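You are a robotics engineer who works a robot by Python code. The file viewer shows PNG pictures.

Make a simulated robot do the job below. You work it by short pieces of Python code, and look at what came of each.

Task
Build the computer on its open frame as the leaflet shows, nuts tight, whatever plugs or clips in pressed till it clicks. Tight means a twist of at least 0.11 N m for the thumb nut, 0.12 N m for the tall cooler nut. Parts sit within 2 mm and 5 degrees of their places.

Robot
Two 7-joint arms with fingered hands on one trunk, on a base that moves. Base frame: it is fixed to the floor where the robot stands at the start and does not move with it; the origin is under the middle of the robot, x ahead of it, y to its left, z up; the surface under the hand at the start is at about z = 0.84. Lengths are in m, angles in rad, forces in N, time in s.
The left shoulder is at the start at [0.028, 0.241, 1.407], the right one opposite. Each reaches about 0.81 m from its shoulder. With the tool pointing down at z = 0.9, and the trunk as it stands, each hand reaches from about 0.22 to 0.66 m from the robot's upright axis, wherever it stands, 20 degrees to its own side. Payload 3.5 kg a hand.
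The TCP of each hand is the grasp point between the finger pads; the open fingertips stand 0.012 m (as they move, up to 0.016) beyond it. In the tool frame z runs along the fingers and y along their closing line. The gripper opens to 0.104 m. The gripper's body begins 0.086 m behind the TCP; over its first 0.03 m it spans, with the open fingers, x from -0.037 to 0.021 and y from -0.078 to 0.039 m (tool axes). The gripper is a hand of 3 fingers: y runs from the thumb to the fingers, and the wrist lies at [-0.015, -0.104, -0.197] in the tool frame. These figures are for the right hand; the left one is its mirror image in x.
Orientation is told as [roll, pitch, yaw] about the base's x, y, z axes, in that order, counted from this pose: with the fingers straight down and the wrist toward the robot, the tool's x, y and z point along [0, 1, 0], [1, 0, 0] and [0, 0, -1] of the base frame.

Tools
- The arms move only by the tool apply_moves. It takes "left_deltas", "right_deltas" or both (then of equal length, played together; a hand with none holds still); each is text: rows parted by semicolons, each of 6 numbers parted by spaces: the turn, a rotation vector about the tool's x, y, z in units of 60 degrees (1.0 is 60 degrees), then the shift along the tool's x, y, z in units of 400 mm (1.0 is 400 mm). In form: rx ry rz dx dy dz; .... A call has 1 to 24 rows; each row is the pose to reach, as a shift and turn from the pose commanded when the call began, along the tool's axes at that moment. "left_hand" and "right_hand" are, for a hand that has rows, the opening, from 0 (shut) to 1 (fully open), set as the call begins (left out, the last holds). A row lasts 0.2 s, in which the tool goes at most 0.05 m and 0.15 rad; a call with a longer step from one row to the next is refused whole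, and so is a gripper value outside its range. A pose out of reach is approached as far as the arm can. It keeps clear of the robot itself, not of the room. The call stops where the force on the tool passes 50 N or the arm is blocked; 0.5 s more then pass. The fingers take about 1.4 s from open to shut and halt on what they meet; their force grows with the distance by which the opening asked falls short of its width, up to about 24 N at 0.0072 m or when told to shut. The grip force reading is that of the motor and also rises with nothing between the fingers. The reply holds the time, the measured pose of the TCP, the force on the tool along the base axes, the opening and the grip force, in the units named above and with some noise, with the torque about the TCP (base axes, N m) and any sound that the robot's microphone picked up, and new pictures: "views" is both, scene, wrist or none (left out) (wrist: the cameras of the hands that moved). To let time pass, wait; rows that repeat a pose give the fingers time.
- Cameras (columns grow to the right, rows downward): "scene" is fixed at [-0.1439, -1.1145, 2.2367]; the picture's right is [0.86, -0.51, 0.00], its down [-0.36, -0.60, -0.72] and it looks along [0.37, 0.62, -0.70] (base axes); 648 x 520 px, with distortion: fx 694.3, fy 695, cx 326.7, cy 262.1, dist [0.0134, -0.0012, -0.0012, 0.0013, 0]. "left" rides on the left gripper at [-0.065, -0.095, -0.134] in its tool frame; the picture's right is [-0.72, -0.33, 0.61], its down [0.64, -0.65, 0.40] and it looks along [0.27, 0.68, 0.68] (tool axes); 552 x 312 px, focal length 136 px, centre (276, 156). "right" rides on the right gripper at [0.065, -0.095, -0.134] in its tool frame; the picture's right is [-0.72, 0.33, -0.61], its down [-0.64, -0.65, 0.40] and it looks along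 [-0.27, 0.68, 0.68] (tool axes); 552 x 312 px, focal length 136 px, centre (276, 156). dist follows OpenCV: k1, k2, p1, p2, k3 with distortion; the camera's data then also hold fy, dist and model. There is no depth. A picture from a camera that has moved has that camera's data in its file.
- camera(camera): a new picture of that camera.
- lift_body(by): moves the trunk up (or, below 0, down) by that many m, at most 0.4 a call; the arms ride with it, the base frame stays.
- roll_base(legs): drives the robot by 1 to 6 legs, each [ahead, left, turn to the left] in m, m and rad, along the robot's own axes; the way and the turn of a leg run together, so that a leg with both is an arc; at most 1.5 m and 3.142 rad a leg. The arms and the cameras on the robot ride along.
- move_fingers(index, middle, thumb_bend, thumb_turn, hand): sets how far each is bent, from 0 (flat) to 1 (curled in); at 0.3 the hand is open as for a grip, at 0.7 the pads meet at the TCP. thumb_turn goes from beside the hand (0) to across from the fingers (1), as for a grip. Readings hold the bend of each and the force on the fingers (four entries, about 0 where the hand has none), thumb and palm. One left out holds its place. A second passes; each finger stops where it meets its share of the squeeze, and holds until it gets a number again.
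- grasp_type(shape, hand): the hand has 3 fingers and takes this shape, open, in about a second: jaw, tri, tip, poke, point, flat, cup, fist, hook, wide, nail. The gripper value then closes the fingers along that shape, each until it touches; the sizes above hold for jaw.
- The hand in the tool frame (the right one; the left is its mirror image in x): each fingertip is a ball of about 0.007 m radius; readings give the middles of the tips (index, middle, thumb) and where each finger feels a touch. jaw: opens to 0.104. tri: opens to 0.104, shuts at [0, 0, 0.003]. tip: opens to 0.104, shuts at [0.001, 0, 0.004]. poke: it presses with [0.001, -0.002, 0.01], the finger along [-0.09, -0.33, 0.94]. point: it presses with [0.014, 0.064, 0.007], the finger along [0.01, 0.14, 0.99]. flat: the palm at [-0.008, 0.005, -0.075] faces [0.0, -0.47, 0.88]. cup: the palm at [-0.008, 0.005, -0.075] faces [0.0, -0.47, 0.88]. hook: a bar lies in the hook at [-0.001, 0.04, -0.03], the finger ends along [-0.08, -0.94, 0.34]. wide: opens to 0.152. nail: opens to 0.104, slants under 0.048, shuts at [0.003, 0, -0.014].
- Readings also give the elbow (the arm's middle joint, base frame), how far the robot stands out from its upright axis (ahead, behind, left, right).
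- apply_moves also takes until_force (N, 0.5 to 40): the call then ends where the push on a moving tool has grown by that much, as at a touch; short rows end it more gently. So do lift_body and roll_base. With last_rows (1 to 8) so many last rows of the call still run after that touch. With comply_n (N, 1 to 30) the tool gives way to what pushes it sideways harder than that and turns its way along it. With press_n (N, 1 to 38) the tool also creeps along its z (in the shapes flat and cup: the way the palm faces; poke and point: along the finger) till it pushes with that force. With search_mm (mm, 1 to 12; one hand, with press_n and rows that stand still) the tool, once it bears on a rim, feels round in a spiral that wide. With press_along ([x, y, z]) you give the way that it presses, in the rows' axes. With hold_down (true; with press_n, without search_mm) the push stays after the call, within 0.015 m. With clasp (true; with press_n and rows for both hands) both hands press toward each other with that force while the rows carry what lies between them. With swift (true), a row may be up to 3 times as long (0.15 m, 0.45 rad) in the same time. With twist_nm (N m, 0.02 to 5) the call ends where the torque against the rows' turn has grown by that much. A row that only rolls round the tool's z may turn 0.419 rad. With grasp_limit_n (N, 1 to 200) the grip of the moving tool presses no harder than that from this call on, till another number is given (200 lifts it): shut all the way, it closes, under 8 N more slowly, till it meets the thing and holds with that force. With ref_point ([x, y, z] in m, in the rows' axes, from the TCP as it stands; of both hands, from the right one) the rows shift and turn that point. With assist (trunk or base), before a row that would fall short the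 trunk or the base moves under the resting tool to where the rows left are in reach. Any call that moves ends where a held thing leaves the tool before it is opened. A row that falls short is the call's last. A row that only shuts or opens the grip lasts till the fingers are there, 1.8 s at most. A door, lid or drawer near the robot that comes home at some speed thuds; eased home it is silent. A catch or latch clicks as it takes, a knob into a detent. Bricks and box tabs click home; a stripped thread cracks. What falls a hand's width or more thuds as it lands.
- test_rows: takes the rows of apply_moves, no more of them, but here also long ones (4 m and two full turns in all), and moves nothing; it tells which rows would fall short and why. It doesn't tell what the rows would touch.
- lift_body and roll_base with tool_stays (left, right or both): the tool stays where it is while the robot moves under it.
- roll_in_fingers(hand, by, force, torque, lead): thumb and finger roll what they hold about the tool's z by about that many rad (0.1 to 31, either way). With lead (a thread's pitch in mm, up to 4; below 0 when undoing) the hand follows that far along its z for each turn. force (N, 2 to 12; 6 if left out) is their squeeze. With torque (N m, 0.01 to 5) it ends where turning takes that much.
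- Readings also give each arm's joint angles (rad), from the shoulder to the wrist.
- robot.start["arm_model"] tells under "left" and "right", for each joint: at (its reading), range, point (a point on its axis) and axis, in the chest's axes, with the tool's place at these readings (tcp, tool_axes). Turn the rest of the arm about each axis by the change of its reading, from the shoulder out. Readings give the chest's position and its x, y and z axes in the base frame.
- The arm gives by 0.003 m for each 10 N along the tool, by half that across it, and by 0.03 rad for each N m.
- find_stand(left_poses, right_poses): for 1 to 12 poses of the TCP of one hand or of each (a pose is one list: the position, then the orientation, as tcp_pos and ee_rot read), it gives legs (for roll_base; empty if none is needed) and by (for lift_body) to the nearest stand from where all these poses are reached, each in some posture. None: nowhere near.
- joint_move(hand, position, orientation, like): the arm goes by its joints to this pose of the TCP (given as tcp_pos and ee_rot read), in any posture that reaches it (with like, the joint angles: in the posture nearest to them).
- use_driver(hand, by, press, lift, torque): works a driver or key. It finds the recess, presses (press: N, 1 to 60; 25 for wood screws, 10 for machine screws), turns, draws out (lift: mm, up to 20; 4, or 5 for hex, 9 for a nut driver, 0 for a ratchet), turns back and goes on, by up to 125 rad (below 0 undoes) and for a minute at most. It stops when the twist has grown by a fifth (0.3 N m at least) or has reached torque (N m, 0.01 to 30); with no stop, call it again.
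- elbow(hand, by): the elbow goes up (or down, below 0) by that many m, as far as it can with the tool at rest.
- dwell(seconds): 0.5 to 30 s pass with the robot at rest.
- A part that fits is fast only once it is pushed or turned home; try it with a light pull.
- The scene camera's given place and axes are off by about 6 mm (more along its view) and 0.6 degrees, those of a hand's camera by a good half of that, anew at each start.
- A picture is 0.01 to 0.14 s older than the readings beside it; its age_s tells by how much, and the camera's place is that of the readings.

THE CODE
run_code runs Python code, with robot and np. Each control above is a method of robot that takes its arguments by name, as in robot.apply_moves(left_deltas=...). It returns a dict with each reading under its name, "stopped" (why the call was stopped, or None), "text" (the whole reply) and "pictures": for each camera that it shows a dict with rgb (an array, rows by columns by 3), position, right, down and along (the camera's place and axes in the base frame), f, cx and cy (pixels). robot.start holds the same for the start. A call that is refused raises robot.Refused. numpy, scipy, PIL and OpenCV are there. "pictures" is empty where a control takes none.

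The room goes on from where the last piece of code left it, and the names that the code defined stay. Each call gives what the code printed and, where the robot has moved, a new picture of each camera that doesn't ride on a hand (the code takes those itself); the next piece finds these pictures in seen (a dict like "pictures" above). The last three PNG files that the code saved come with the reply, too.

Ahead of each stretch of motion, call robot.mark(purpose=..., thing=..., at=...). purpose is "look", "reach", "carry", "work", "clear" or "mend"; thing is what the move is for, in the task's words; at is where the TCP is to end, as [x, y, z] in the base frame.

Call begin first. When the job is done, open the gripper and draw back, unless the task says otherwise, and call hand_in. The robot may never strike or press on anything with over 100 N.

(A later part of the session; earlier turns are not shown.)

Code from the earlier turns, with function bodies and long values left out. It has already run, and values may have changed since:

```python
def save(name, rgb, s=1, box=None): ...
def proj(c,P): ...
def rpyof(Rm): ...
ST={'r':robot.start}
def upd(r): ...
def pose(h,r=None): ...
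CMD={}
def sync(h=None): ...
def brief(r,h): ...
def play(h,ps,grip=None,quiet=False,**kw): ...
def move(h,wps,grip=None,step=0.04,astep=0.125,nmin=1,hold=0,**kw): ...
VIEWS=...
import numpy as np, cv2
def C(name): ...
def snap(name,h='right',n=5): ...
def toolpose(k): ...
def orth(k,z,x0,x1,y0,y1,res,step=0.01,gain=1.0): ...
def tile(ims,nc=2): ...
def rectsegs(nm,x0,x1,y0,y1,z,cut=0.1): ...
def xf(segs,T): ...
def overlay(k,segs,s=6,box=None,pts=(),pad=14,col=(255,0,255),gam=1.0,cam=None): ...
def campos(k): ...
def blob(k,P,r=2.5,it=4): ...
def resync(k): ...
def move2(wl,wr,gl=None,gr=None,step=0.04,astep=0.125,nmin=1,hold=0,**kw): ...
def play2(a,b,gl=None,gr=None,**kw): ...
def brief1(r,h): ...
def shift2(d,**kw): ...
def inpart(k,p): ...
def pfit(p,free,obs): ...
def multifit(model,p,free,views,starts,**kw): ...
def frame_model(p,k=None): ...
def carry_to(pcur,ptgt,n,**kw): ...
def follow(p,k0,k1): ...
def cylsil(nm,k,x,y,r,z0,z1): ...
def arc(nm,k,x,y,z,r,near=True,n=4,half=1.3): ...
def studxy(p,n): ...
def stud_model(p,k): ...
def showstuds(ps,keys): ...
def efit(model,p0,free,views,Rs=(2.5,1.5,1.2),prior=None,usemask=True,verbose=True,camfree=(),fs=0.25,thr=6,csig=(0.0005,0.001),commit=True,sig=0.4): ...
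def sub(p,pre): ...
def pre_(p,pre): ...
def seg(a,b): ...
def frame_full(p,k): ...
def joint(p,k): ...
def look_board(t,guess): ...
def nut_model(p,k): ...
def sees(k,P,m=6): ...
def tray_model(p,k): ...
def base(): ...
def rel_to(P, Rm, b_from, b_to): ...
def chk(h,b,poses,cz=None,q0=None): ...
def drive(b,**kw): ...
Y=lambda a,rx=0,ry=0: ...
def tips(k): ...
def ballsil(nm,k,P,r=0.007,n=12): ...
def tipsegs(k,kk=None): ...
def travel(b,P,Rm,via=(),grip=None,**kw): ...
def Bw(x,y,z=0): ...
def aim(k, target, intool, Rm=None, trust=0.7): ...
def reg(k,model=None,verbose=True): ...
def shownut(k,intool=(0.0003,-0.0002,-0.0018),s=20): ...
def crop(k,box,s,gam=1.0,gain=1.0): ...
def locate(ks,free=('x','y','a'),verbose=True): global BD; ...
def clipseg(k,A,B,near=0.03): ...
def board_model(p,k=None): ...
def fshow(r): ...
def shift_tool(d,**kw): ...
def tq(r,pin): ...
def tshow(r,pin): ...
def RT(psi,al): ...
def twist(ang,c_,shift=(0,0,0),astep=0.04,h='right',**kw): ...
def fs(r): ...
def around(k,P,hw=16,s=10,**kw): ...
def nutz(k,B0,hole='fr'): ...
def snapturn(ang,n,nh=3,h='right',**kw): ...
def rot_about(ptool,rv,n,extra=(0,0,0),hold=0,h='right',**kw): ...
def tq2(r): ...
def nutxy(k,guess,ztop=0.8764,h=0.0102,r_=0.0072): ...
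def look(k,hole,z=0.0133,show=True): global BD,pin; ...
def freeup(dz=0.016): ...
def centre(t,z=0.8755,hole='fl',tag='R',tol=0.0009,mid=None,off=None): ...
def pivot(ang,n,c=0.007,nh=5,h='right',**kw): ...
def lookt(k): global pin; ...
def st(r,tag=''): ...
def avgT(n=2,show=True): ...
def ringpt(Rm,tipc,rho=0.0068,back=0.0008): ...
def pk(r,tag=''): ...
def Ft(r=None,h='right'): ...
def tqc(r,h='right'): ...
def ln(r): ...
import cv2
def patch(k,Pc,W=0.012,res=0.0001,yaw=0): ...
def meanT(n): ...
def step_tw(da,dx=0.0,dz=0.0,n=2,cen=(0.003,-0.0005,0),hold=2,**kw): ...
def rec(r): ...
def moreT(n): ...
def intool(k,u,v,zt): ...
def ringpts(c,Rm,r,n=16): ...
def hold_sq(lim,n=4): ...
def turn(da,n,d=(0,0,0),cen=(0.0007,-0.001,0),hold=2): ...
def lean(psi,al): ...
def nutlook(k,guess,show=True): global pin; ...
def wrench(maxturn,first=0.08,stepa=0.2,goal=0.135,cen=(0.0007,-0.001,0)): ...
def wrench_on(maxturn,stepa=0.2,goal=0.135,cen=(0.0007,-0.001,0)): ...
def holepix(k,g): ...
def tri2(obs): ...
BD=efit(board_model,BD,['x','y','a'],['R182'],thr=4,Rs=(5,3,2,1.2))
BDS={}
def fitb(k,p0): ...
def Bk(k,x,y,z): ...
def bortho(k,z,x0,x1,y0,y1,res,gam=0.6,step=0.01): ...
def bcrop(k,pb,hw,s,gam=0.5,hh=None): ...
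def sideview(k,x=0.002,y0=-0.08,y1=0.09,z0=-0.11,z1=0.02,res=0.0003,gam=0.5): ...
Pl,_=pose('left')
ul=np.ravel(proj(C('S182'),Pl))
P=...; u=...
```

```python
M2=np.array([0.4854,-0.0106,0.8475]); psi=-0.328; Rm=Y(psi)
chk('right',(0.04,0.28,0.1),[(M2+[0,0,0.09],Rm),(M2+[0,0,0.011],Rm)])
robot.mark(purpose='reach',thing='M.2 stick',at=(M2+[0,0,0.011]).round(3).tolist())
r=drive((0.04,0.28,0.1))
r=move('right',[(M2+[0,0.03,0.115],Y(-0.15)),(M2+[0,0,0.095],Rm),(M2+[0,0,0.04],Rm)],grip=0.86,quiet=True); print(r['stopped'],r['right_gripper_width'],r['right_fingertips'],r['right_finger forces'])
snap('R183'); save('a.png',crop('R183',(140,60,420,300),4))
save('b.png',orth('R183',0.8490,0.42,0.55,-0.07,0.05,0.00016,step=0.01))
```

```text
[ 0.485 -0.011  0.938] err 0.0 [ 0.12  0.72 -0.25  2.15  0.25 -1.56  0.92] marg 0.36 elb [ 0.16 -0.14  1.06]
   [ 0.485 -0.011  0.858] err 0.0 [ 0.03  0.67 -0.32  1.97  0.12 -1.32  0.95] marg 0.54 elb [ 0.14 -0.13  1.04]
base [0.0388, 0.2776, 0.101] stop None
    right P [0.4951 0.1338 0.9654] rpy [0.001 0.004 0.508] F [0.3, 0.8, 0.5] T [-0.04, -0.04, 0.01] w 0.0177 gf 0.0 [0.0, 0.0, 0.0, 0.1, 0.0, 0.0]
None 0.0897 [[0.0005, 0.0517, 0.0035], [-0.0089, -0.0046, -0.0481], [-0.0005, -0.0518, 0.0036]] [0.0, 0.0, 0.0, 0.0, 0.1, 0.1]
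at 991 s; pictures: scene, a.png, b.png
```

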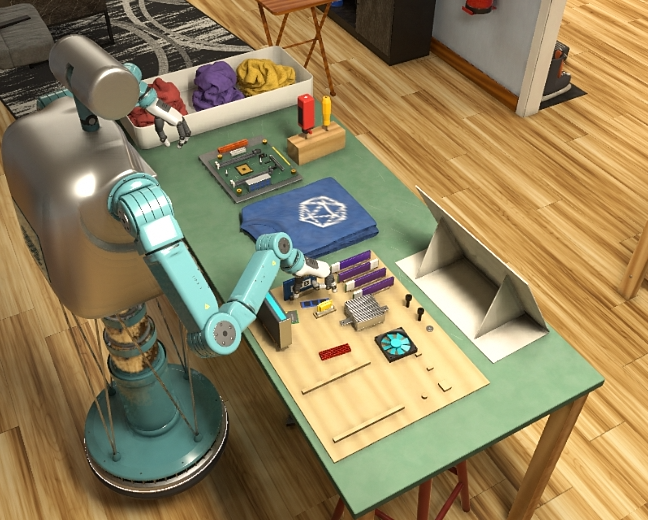

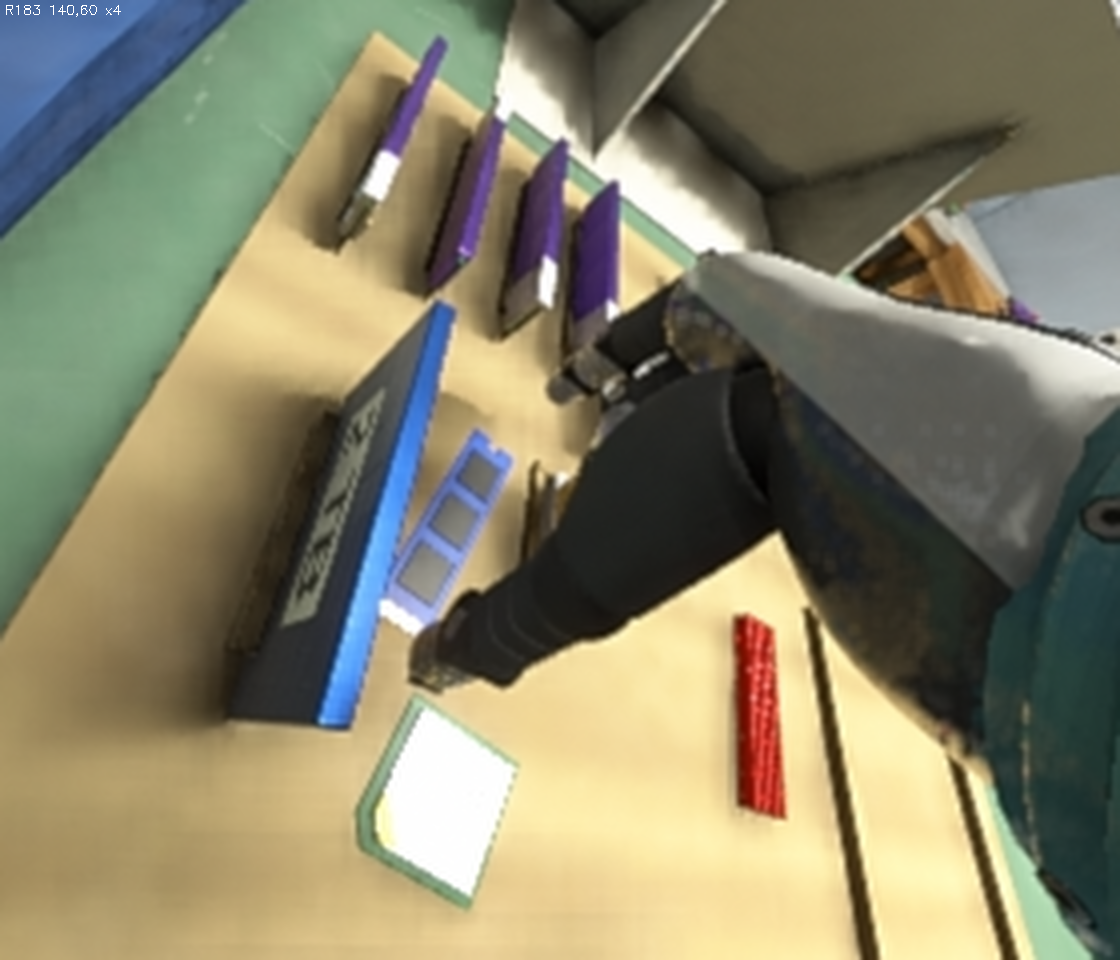

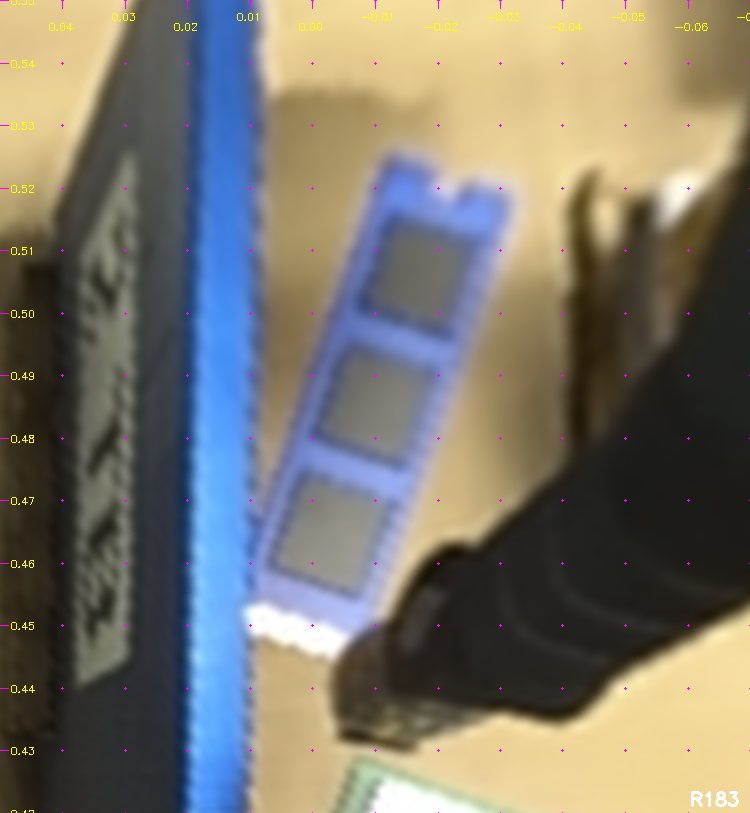

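```python
M2=np.array([0.4850,-0.0100,0.8475])
Pq=aim('R183',M2+[0,0,0.0103],np.array([0.0,0,0]),Rm,trust=0.7); print(Pq)
r=move('right',[(Pq+[0,0,0.005],Rm)],step=0.012,quiet=True)
r=move('right',[(Pq-[0,0,0.006],Rm)],step=0.002,quiet=True,until_force=3.5); print(r['stopped'],r['right_tcp_pos'],r['right_ee_rot'],r['right_finger forces'],r['right_wrist_force']); fs(r)
snap('R184'); P,Ra=toolpose('R184'); print(P,Ra.T@(M2-P))
save('a.png',crop('R184',(200,110,340,250),7,gam=0.7))
```

```text
[ 0.4853 -0.0104  0.8565]
stopped in row 6 (right hand): the force on the tool changed by as much as was asked; the commanded pose now lies on the row's line, as far along as the tool got [0.4859, -0.0087, 0.8558] [0.003, -0.001, -0.328] [0.5, 0.0, 0.0, 0.1, 0.6, 0.1] [0.2, -0.8, 1.2]
   tips [[0.5, 51.7, 3.5], [-8.9, -4.6, -48.1], [0.0, -53.1, 3.1]] T [0.01, 0.0, -0.03] touch [[-0.2, 52.0, 10.7], None, [0.9, -53.3, 10.0]]
[ 0.4865 -0.0088  0.8566] [-0.0016 -0.001   0.0091]
at 994 s; pictures: scene, a.png
```

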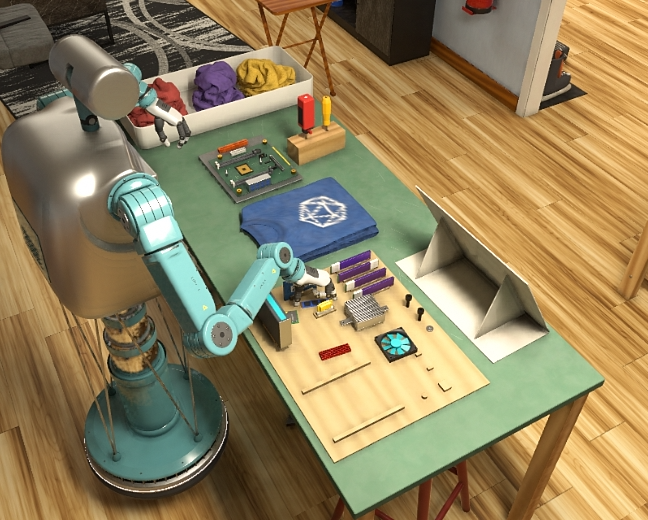

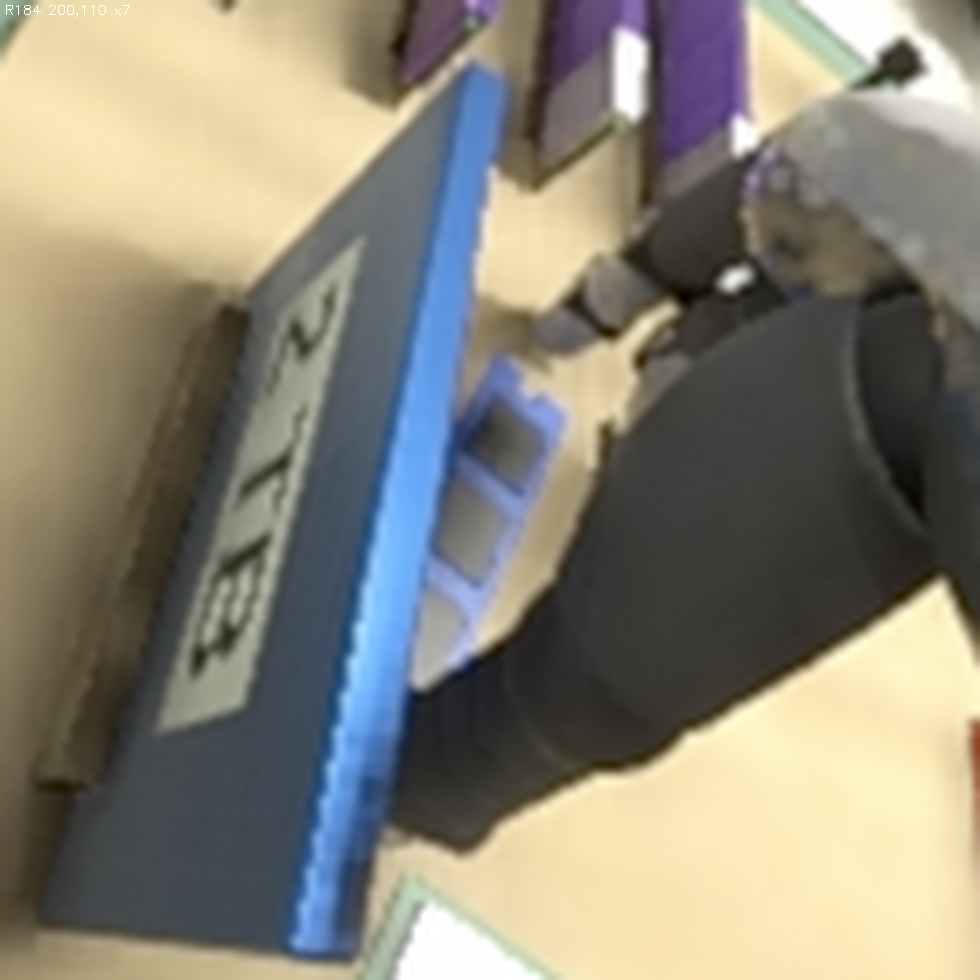

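```python
CP=np.array([0.4047,-0.023,0.8463]); Rc=Y(2.79)
for b in [(0.04,0.28,0.1),(0.04,0.15,0.2),(0.04,0.08,0.3)]:
    print(b); chk('right',b,[(np.array([0.47,-0.02,0.95]),Y(0.5)),(np.array([0.45,-0.03,0.95]),Y(1.6)),(CP+[0,0,0.1],Rc),(CP+[0,0,0.01],Rc),(np.array([0.425,-0.08,0.838]),Rc),(np.array([0.43,-0.11,0.856]),Y(3.3))])
save('a.png',orth('R183',0.8475,0.37,0.44,-0.06,0.015,0.0001,step=0.01))
save('b.png',orth('R184',0.8475,0.37,0.44,-0.06,0.015,0.0001,step=0.01))
```

```text
(0.04, 0.28, 0.1)
   [ 0.47 -0.02  0.95] err 0.0 [-0.03  1.08 -0.12  2.07  1.   -1.01  0.11] marg 0.45 elb [ 0.14 -0.22  1.14]
   [ 0.45 -0.03  0.95] err 0.0 [ 0.31  0.93 -0.19  1.64  1.59 -1.57 -1.27] marg 0.44 elb [ 0.2  -0.19  1.11]
   [ 0.405 -0.023  0.946] err 0.0 [ 0.7   0.91 -0.74  1.59  1.62 -2.01 -2.11] marg 0.0 elb [ 0.26 -0.17  1.14]
   [ 0.405 -0.023  0.856] err 0.0 [ 0.63  0.82 -0.83  1.39  1.47 -1.85 -2.29] marg 0.15 elb [ 0.25 -0.15  1.11]
   [ 0.425 -0.08   0.838] err 0.0 [ 0.69  0.81 -0.85  1.12  1.42 -1.85 -2.53] marg 0.16 elb [ 0.26 -0.14  1.12]
   [ 0.43  -0.11   0.856] err 0.0 [ 0.78  0.85 -1.    1.21  1.26 -1.95 -2.92] marg 0.06 elb [ 0.27 -0.15  1.14]
(0.04, 0.15, 0.2)
   [ 0.47 -0.02  0.95] err 0.0 [ 0.16  0.92 -0.39  2.25  0.63 -1.24  0.49] marg 0.26 elb [ 0.21 -0.3   1.1 ]
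   [ 0.45 -0.03  0.95] err 0.0 [ 0.28  0.86 -0.28  1.91  1.44 -1.43 -0.91] marg 0.58 elb [ 0.24 -0.28  1.09]
   [ 0.405 -0.023  0.946] err 0.0 [ 0.61  0.7  -0.63  1.74  1.56 -2.01 -1.76] marg 0.0 elb [ 0.3  -0.23  1.1 ]
   [ 0.405 -0.023  0.856] err 0.0 [ 0.53  0.65 -0.73  1.54  1.39 -1.85 -1.97] marg 0.16 elb [ 0.29 -0.22  1.07]
   [ 0.425 -0.08   0.838] err 0.0 [ 0.54  0.72 -0.71  1.39  1.39 -1.84 -2.17] marg 0.17 elb [ 0.29 -0.23  1.09]
   [ 0.43  -0.11   0.856] err 0.0 [ 0.65  0.75 -0.87  1.44  1.29 -2.   -2.56] marg 0.0 elb [ 0.3  -0.23  1.1 ]
(0.04, 0.08, 0.3)
   [ 0.47 -0.02  0.95] err 0.0 [ 0.19  0.8  -0.46  2.31  0.46 -1.4   0.62] marg 0.2 elb [ 0.26 -0.32  1.07]
   [ 0.45 -0.03  0.95] err 0.0 [ 0.25  0.82 -0.31  2.02  1.33 -1.38 -0.72] marg 0.49 elb [ 0.27 -0.32  1.08]
   [ 0.405 -0.023  0.946] err 0.0 [ 0.58  0.64 -0.62  1.8   1.53 -1.96 -1.6 ] marg 0.05 elb [ 0.33 -0.26  1.08]
   [ 0.405 -0.023  0.856] err 0.0 [ 0.5   0.6  -0.71  1.6   1.37 -1.8  -1.81] marg 0.2 elb [ 0.32 -0.25  1.06]
   [ 0.425 -0.08   0.838] err 0.0 [ 0.48  0.7  -0.68  1.5   1.39 -1.79 -1.99] marg 0.22 elb [ 0.31 -0.28  1.07]
   [ 0.43  -0.11   0.856] err 0.0 [ 0.59  0.72 -0.83  1.53  1.32 -1.99 -2.37] marg 0.02 elb [ 0.33 -0.27  1.09]
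at 994 s; pictures: a.png, b.png
```

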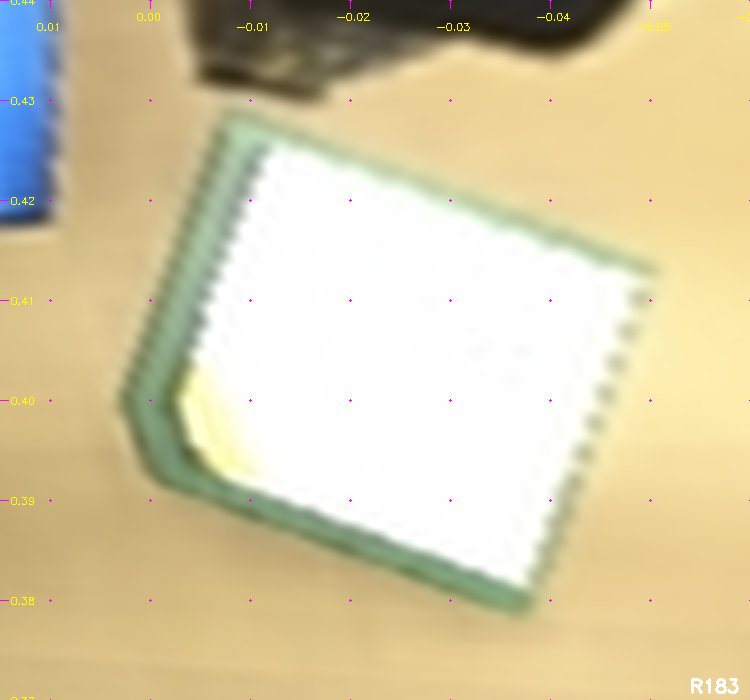

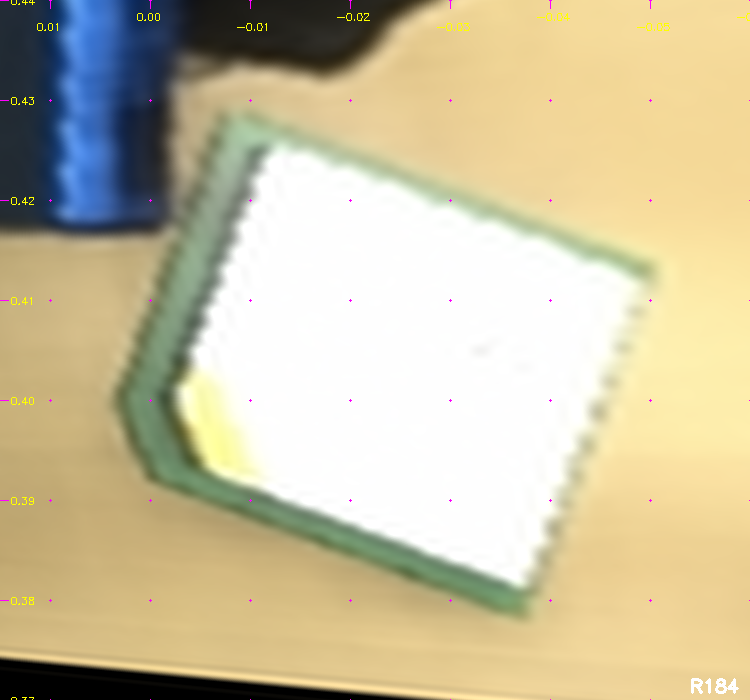

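```python
CP=np.array([0.4042,-0.0228,0.8463]); R3=lean(1.24,-0.22); print(R3.round(2))
tipc=np.array([0.0004,0,0.0037]); Pc=CP+[0,0,0.0076]-R3@tipc
for P_,R_ in [(Pc,R3)]: print('camera',P_+R_@np.array([0.065,-0.095,-0.134]))
chk('right',base(),[(Pc+[0,0,0.07],R3),(Pc,R3),(Pc+[0.01,-0.1,0],R3),(Pc+[0.025,-0.105,0],lean(0.2,-0.22)),(np.array([0.43,-0.125,0.838]),Y(1.75))])
P,Rm=CMD['right']
robot.mark(purpose='reach',thing='processor',at=Pc.round(3).tolist())
r=move('right',[(P+[0,0,0.03],Rm),(P+[0,-0.005,0.088],Rm)],step=0.03,quiet=True)
r=move('right',[(np.array([0.45,-0.03,0.955]),lean(0.6,-0.1)),(Pc+[0.008,-0.008,0.075],R3),(Pc+[0.003,-0.002,0.025],R3)],grip=0.45,quiet=True); print(r['stopped'],r['right_gripper_width'],r['right_fingertips'],r['right_finger forces'],r['right_wrist_force'])
snap('R185'); save('a.png',crop('R185',(100,40,400,300),4))
save('b.png',orth('R185',0.8475,0.37,0.44,-0.06,0.015,0.0001,step=0.01))
```

```text
[[-0.92  0.32 -0.21]
 [ 0.32  0.95  0.07]
 [ 0.22 -0.   -0.98]]
camera [ 0.3421 -0.1019  1.0024]
   [ 0.405 -0.023  0.927] err 0.0 [ 0.09  0.72  0.13  1.74  1.41 -1.69 -0.92] marg 0.32 elb [ 0.15 -0.15  1.06]
   [ 0.405 -0.023  0.857] err 0.0 [ 0.06  0.66  0.06  1.57  1.33 -1.57 -1.09] marg 0.43 elb [ 0.15 -0.14  1.05]
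   [ 0.415 -0.123  0.857] err 0.0 [ 0.17  0.77  0.11  1.23  1.4  -1.65 -1.37] marg 0.35 elb [ 0.17 -0.16  1.08]
   [ 0.43  -0.128  0.857] err 0.0 [-0.12  0.4   0.59  1.7   0.94 -1.35 -0.52] marg 0.66 elb [ 0.09 -0.09  1.01]
   [ 0.43  -0.125  0.838] err 0.0 [ 0.31  0.64  0.16  1.11  1.14 -1.84 -1.97] marg 0.17 elb [ 0.2  -0.13  1.06]
None 0.0453 [[-0.0002, 0.0297, 0.0041], [-0.0088, -0.0038, -0.0473], [-0.0001, -0.0311, 0.0033]] [0.1, 0.0, 0.0, 0.1, 0.0, 0.0] [0.2, -0.8, 0.1]
at 998 s; pictures: scene, a.png, b.png
```

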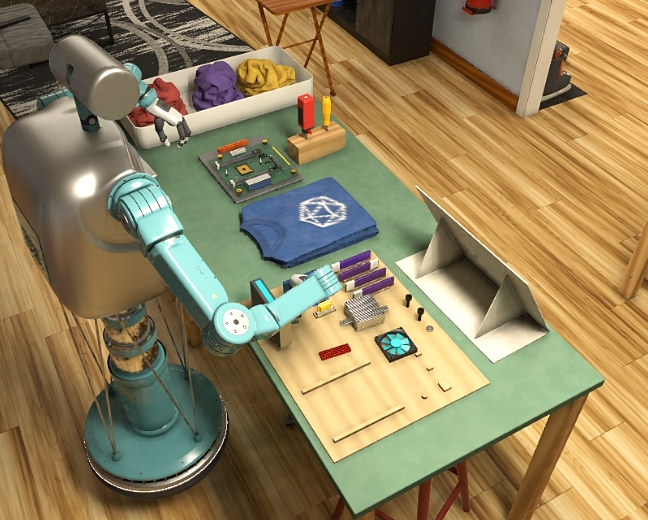

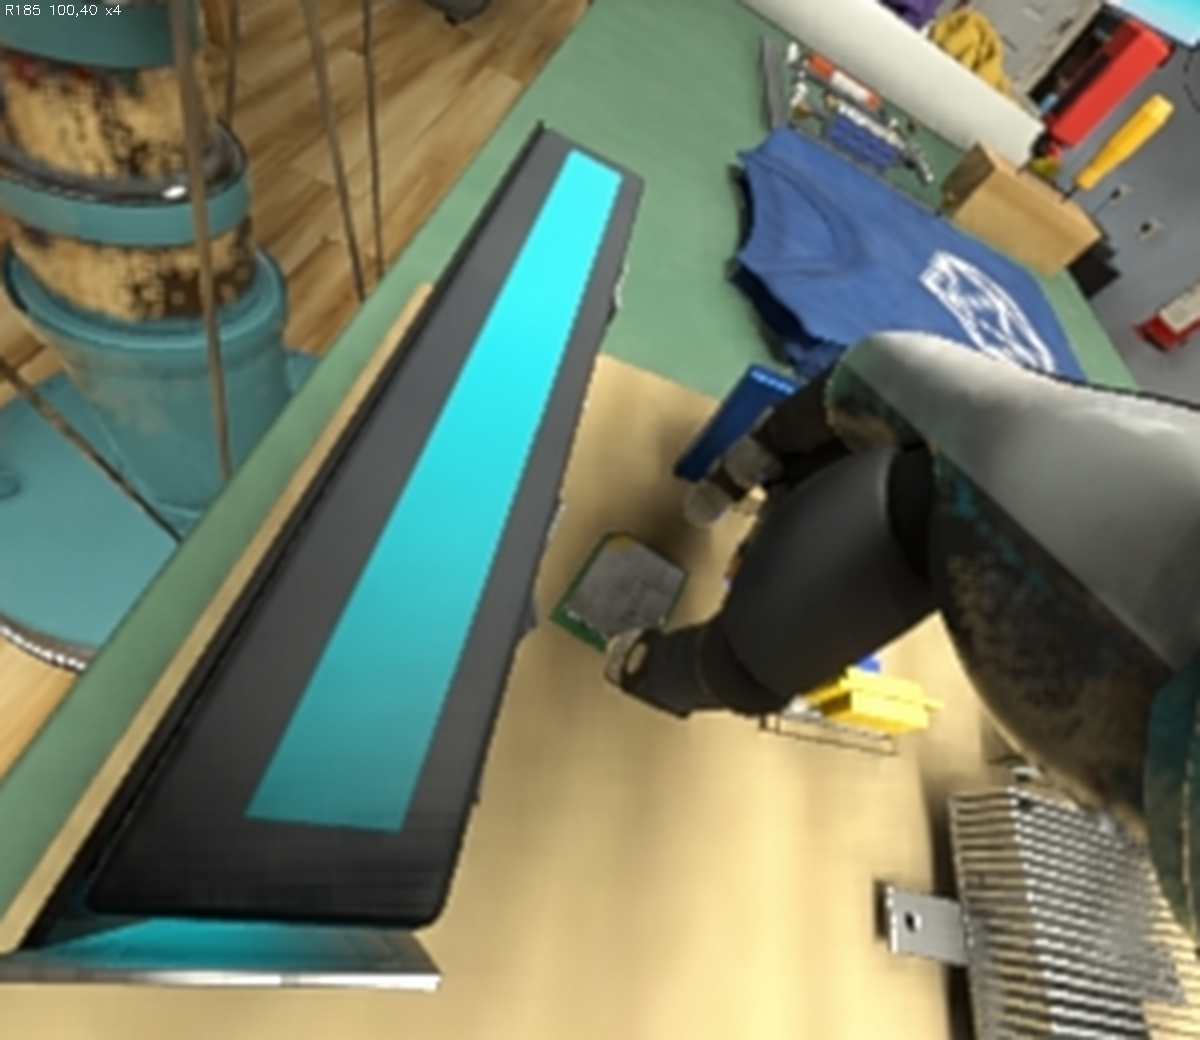

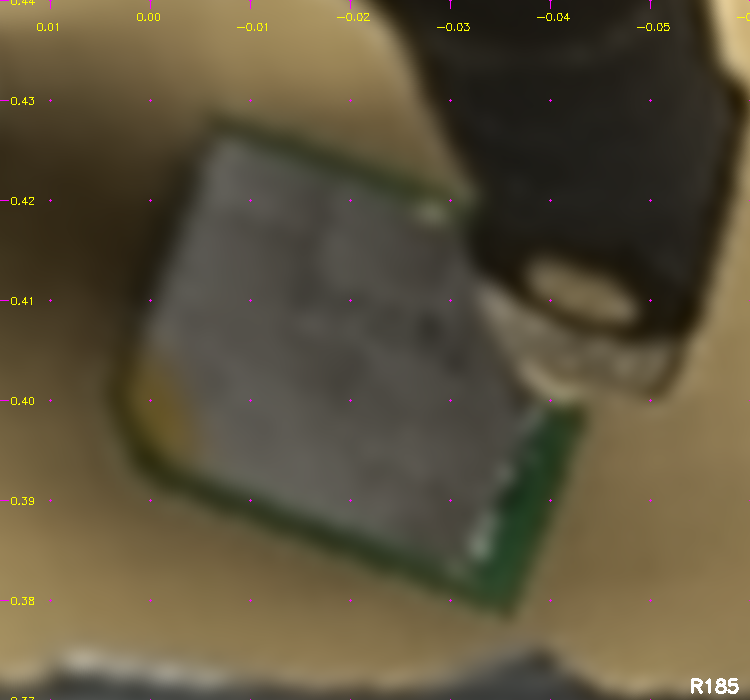

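```python
CP=np.array([0.4040,-0.0220,0.8463]); Pq=aim('R185',CP+[0,0,0.0078],np.array([0.0,-0.0006,0.0037]),R3,trust=0.6); print(Pq)
r=move('right',[(Pq+[0,0,0.008],R3),(Pq,R3)],step=0.006,quiet=True,until_force=4); print(r['stopped'],r['right_tcp_pos'],r['right_finger forces'],r['right_wrist_force'])
robot.mark(purpose='work',thing='processor',at=[0.43,-0.125,0.857])
P,Rm=CMD['right']; r=play('right',[(P,Rm)]*3,grip=0.0,quiet=True,grasp_limit_n=3); pin=CP; rec(r); fs(r)
snap('R186'); save('a.png',crop('R186',(220,140,320,230),10,gam=0.7))
```

```text
[ 0.4044 -0.0213  0.8576]
None [0.4045, -0.0219, 0.8582] [0.1, 0.1, 0.1, 0.0, 0.7, 0.0] [-0.6, 0.1, 1.4]
yaw 1.241 gap 38.4 N 2.5 2.4 Fx 0.4 Fy -0.3 Fz -1.7 T 0.00 | tipx 0.9 0.9 tipz 4.4 3.2| touch-tip i (-1.8 -0.4 5.3) t (-2.1 0.0 6.6) tgap 38.0| nut -0.9 -0.2 13.7 
   tips [[0.9, 17.8, 4.4], [-8.9, -4.2, -51.6], [0.9, -20.6, 3.2]] T [-0.04, 0.0, 0.0] touch [[-0.9, 17.4, 9.7], None, [-1.2, -20.6, 9.8]]
at 1002 s; pictures: scene, a.png
```

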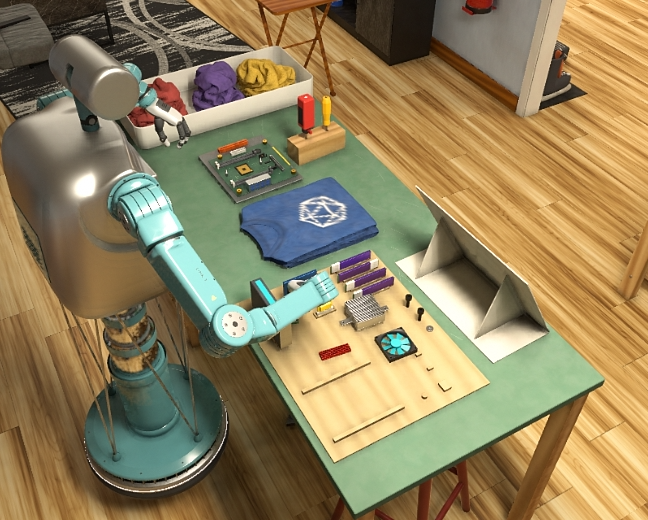

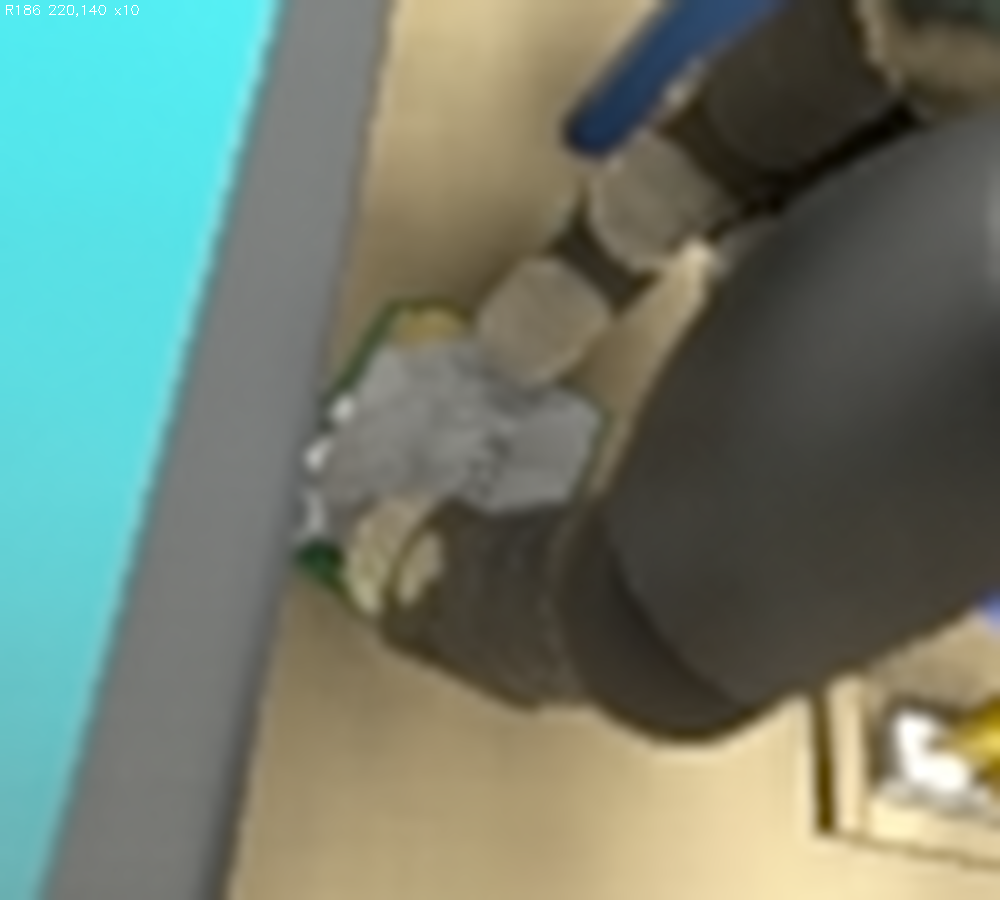

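```python
import inspect
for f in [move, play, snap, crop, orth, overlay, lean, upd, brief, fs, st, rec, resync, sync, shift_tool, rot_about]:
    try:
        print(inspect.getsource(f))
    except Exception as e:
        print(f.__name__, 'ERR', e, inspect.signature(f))
```

```text
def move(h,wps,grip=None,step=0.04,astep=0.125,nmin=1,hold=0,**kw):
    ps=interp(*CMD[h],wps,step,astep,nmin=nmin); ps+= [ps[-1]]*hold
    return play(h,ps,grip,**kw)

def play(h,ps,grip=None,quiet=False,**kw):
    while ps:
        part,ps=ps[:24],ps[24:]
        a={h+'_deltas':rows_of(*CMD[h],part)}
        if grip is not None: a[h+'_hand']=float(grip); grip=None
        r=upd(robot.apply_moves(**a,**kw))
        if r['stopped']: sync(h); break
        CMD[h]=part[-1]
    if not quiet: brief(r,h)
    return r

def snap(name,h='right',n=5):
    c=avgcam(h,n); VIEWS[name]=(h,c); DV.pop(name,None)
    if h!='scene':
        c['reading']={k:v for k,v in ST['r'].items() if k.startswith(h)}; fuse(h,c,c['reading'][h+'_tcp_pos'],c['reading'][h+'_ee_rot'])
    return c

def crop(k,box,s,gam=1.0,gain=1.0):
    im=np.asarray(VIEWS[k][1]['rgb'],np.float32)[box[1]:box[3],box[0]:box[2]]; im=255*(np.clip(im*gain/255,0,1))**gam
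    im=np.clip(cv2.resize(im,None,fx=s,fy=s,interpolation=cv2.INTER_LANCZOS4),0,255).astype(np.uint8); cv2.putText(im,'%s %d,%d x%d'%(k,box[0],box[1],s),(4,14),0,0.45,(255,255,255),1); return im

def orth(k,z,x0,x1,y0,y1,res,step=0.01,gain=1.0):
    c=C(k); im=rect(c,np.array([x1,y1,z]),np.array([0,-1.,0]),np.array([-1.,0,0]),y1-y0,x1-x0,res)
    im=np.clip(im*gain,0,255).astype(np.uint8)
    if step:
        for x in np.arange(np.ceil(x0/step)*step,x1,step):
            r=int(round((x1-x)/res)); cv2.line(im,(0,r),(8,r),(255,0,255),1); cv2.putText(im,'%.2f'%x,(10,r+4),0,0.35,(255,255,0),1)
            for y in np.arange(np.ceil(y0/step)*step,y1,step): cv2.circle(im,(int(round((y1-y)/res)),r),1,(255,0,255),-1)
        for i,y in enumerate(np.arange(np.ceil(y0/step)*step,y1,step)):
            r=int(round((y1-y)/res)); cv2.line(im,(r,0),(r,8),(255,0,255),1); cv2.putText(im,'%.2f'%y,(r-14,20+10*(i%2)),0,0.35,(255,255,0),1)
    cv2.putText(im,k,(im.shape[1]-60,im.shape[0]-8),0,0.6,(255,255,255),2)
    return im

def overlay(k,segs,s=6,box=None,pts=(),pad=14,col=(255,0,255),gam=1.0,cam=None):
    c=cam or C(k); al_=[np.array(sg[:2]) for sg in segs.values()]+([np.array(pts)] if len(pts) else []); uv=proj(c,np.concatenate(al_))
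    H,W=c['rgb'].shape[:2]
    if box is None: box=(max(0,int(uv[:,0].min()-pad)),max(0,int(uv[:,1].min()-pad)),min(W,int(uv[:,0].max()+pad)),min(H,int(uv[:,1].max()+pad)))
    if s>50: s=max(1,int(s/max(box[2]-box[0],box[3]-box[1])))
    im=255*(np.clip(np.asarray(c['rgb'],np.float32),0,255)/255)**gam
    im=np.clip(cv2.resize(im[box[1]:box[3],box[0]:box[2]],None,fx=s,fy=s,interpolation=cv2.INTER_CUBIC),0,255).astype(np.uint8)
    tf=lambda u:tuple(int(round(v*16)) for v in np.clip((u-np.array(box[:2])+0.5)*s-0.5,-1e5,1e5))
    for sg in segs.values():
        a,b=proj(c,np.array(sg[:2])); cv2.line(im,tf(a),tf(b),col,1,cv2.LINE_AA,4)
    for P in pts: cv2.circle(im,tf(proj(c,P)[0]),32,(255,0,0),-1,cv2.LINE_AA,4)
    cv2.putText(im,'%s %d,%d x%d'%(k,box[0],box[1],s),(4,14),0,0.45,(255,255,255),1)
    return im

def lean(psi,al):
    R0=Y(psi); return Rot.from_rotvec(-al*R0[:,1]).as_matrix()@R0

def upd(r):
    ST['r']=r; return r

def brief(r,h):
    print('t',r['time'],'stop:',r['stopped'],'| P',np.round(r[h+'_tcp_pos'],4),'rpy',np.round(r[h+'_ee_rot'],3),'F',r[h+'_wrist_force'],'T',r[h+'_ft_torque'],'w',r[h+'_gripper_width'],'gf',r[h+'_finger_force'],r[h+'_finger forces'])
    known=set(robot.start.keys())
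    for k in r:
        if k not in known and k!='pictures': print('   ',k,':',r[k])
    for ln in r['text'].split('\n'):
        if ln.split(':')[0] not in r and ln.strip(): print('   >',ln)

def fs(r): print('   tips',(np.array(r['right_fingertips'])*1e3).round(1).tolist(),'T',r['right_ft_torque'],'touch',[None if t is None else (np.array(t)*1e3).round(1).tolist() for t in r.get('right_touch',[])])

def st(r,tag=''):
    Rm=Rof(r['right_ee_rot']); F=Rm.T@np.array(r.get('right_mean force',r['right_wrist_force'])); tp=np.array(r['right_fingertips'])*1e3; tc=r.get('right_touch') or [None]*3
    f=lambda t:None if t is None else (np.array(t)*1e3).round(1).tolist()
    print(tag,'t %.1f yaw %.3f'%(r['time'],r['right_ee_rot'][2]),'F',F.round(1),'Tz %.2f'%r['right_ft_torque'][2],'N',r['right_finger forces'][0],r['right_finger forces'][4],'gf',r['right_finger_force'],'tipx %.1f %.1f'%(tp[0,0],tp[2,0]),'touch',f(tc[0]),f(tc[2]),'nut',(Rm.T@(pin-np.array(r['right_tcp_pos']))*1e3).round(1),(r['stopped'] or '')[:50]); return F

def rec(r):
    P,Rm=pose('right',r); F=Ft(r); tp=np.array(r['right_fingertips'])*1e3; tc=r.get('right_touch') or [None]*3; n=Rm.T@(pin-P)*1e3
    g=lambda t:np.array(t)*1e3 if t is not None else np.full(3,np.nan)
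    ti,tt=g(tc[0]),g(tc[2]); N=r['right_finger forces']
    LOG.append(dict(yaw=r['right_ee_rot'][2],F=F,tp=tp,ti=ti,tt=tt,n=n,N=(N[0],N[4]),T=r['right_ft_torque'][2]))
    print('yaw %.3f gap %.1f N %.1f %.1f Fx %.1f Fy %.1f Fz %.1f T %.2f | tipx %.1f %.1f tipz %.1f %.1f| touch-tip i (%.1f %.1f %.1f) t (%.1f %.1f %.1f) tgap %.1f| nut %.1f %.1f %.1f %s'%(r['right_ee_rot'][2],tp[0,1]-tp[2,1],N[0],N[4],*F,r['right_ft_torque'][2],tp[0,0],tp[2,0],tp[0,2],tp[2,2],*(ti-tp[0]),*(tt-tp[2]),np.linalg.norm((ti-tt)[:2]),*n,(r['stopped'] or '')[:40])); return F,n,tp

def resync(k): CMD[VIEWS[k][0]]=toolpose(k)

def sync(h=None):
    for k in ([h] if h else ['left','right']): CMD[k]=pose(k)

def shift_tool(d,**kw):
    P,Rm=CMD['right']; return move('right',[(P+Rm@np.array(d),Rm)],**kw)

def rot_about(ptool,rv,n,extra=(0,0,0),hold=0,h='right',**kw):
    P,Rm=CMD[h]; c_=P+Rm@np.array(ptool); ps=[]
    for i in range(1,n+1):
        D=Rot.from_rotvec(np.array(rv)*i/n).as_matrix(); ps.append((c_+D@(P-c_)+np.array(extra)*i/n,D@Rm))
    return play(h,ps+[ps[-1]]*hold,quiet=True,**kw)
at 1002 s; pictures: none, as the robot has not moved
```

```python
r=ST['r']; brief(r,'right'); fs(r); print(CMD['right'][0], rpyof(CMD['right'][1]))
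snap('R187'); snap('S187','scene')
save(crop('R187',(0,0,552,312),3),'a.png') if 'save' in globals() else None
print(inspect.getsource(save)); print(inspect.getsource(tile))
save(orth('S187',0.848,0.30,0.74,-0.30,0.10,0.0005,0.02),'b.png')
```

```text
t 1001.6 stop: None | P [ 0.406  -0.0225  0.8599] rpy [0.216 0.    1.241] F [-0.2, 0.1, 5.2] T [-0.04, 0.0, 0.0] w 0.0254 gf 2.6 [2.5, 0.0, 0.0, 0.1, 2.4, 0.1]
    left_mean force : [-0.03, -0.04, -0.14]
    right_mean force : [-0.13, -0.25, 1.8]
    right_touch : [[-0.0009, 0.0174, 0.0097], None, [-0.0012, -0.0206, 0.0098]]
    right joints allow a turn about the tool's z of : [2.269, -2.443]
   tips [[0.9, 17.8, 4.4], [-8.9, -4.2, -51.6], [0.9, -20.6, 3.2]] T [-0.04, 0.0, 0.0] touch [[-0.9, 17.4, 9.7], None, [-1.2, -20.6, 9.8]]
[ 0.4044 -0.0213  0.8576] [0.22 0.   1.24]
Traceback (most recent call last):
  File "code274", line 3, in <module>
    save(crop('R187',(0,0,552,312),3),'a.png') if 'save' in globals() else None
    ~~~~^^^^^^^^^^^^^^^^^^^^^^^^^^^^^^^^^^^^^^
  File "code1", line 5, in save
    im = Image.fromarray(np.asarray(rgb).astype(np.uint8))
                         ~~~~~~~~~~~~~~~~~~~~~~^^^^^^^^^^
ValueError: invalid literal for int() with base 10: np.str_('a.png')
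at 1002 s; pictures: none, as the robot has not moved
```

```python
save('a.png',crop('R187',(0,0,552,312),3))
save('b.png',orth('S187',0.848,0.30,0.74,-0.30,0.10,0.0005,0.02))
```

```text
at 1002 s; pictures: a.png, b.png
```

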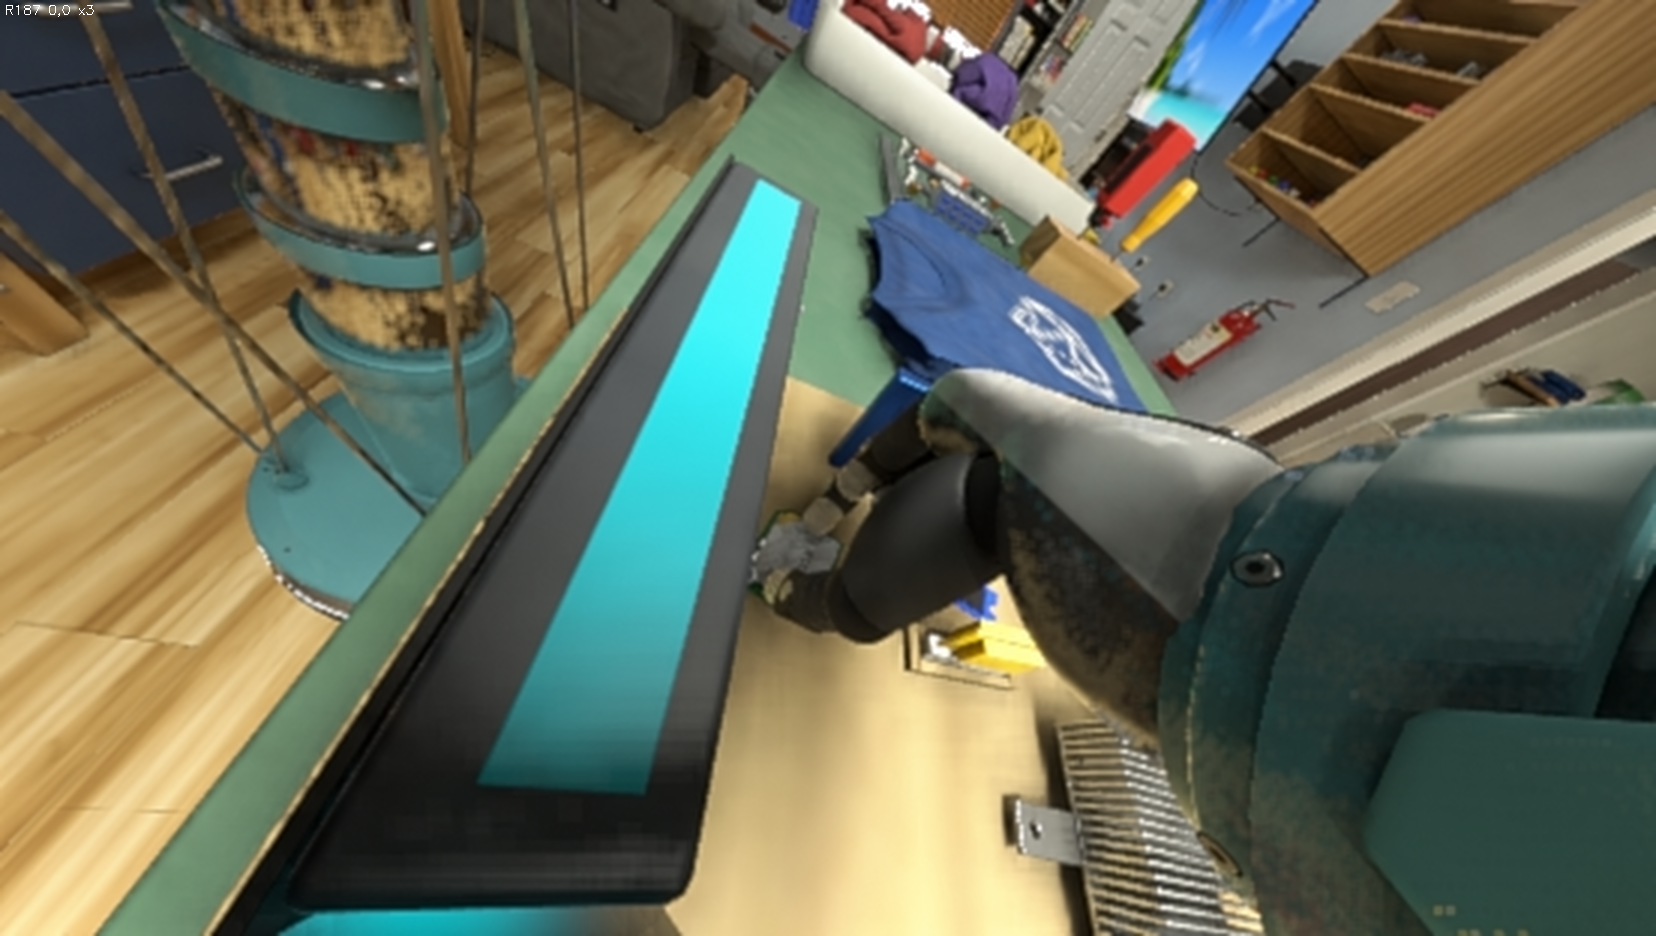

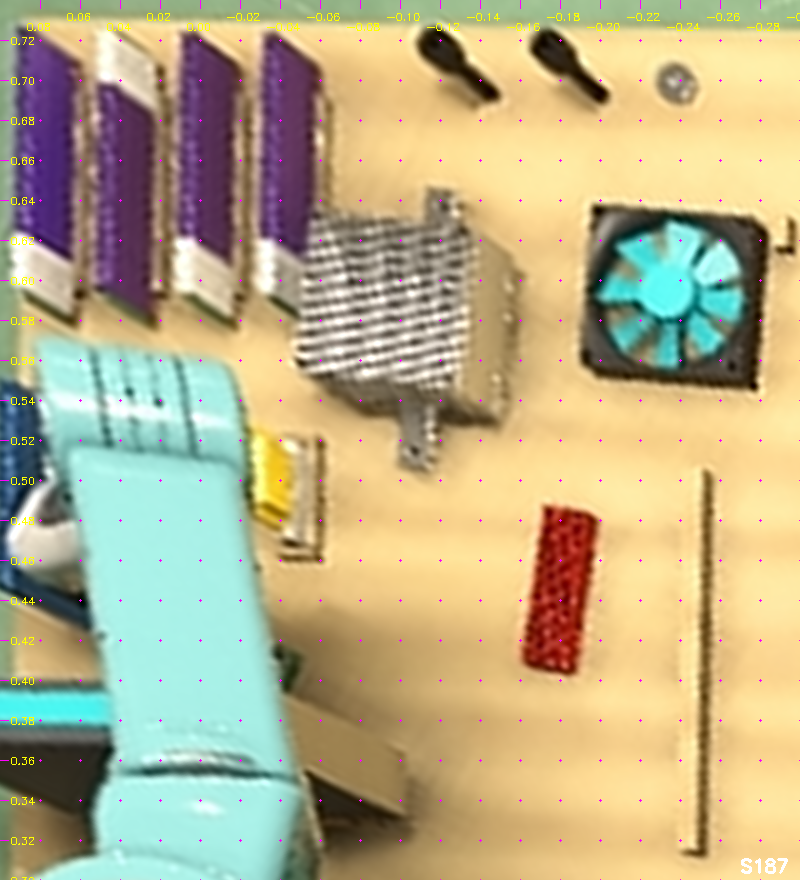

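```python
robot.mark(purpose='work',thing='processor',at=[0.43,-0.125,0.858])
P,Rm=CMD['right']
r=move('right',[(P+np.array([0.002,-0.02,0]),Rm)],step=0.005); fs(r)
snap('R188')
box=(230,145,310,225)
save('a.png',tile([crop('R187',box,8),crop('R188',box,8)]))
```

```text
t 1003.0 stop: None | P [ 0.4075 -0.0415  0.8604] rpy [ 0.218 -0.004  1.242] F [-0.3, 2.8, 7.2] T [0.03, -0.02, 0.01] w 0.0253 gf 3.1 [7.1, 0.0, 0.1, 0.0, 2.5, 0.1]
    right_touch : [[-0.0015, 0.0176, 0.0093], None, [-0.0006, -0.0191, 0.0098]]
    right joints allow a turn about the tool's z of : [2.443, -2.269]
   tips [[0.1, 18.0, 5.3], [-9.4, -4.4, -52.7], [0.7, -19.0, 2.4]] T [0.03, -0.02, 0.01] touch [[-1.5, 17.6, 9.3], None, [-0.6, -19.1, 9.8]]
at 1003 s; pictures: scene, a.png
```

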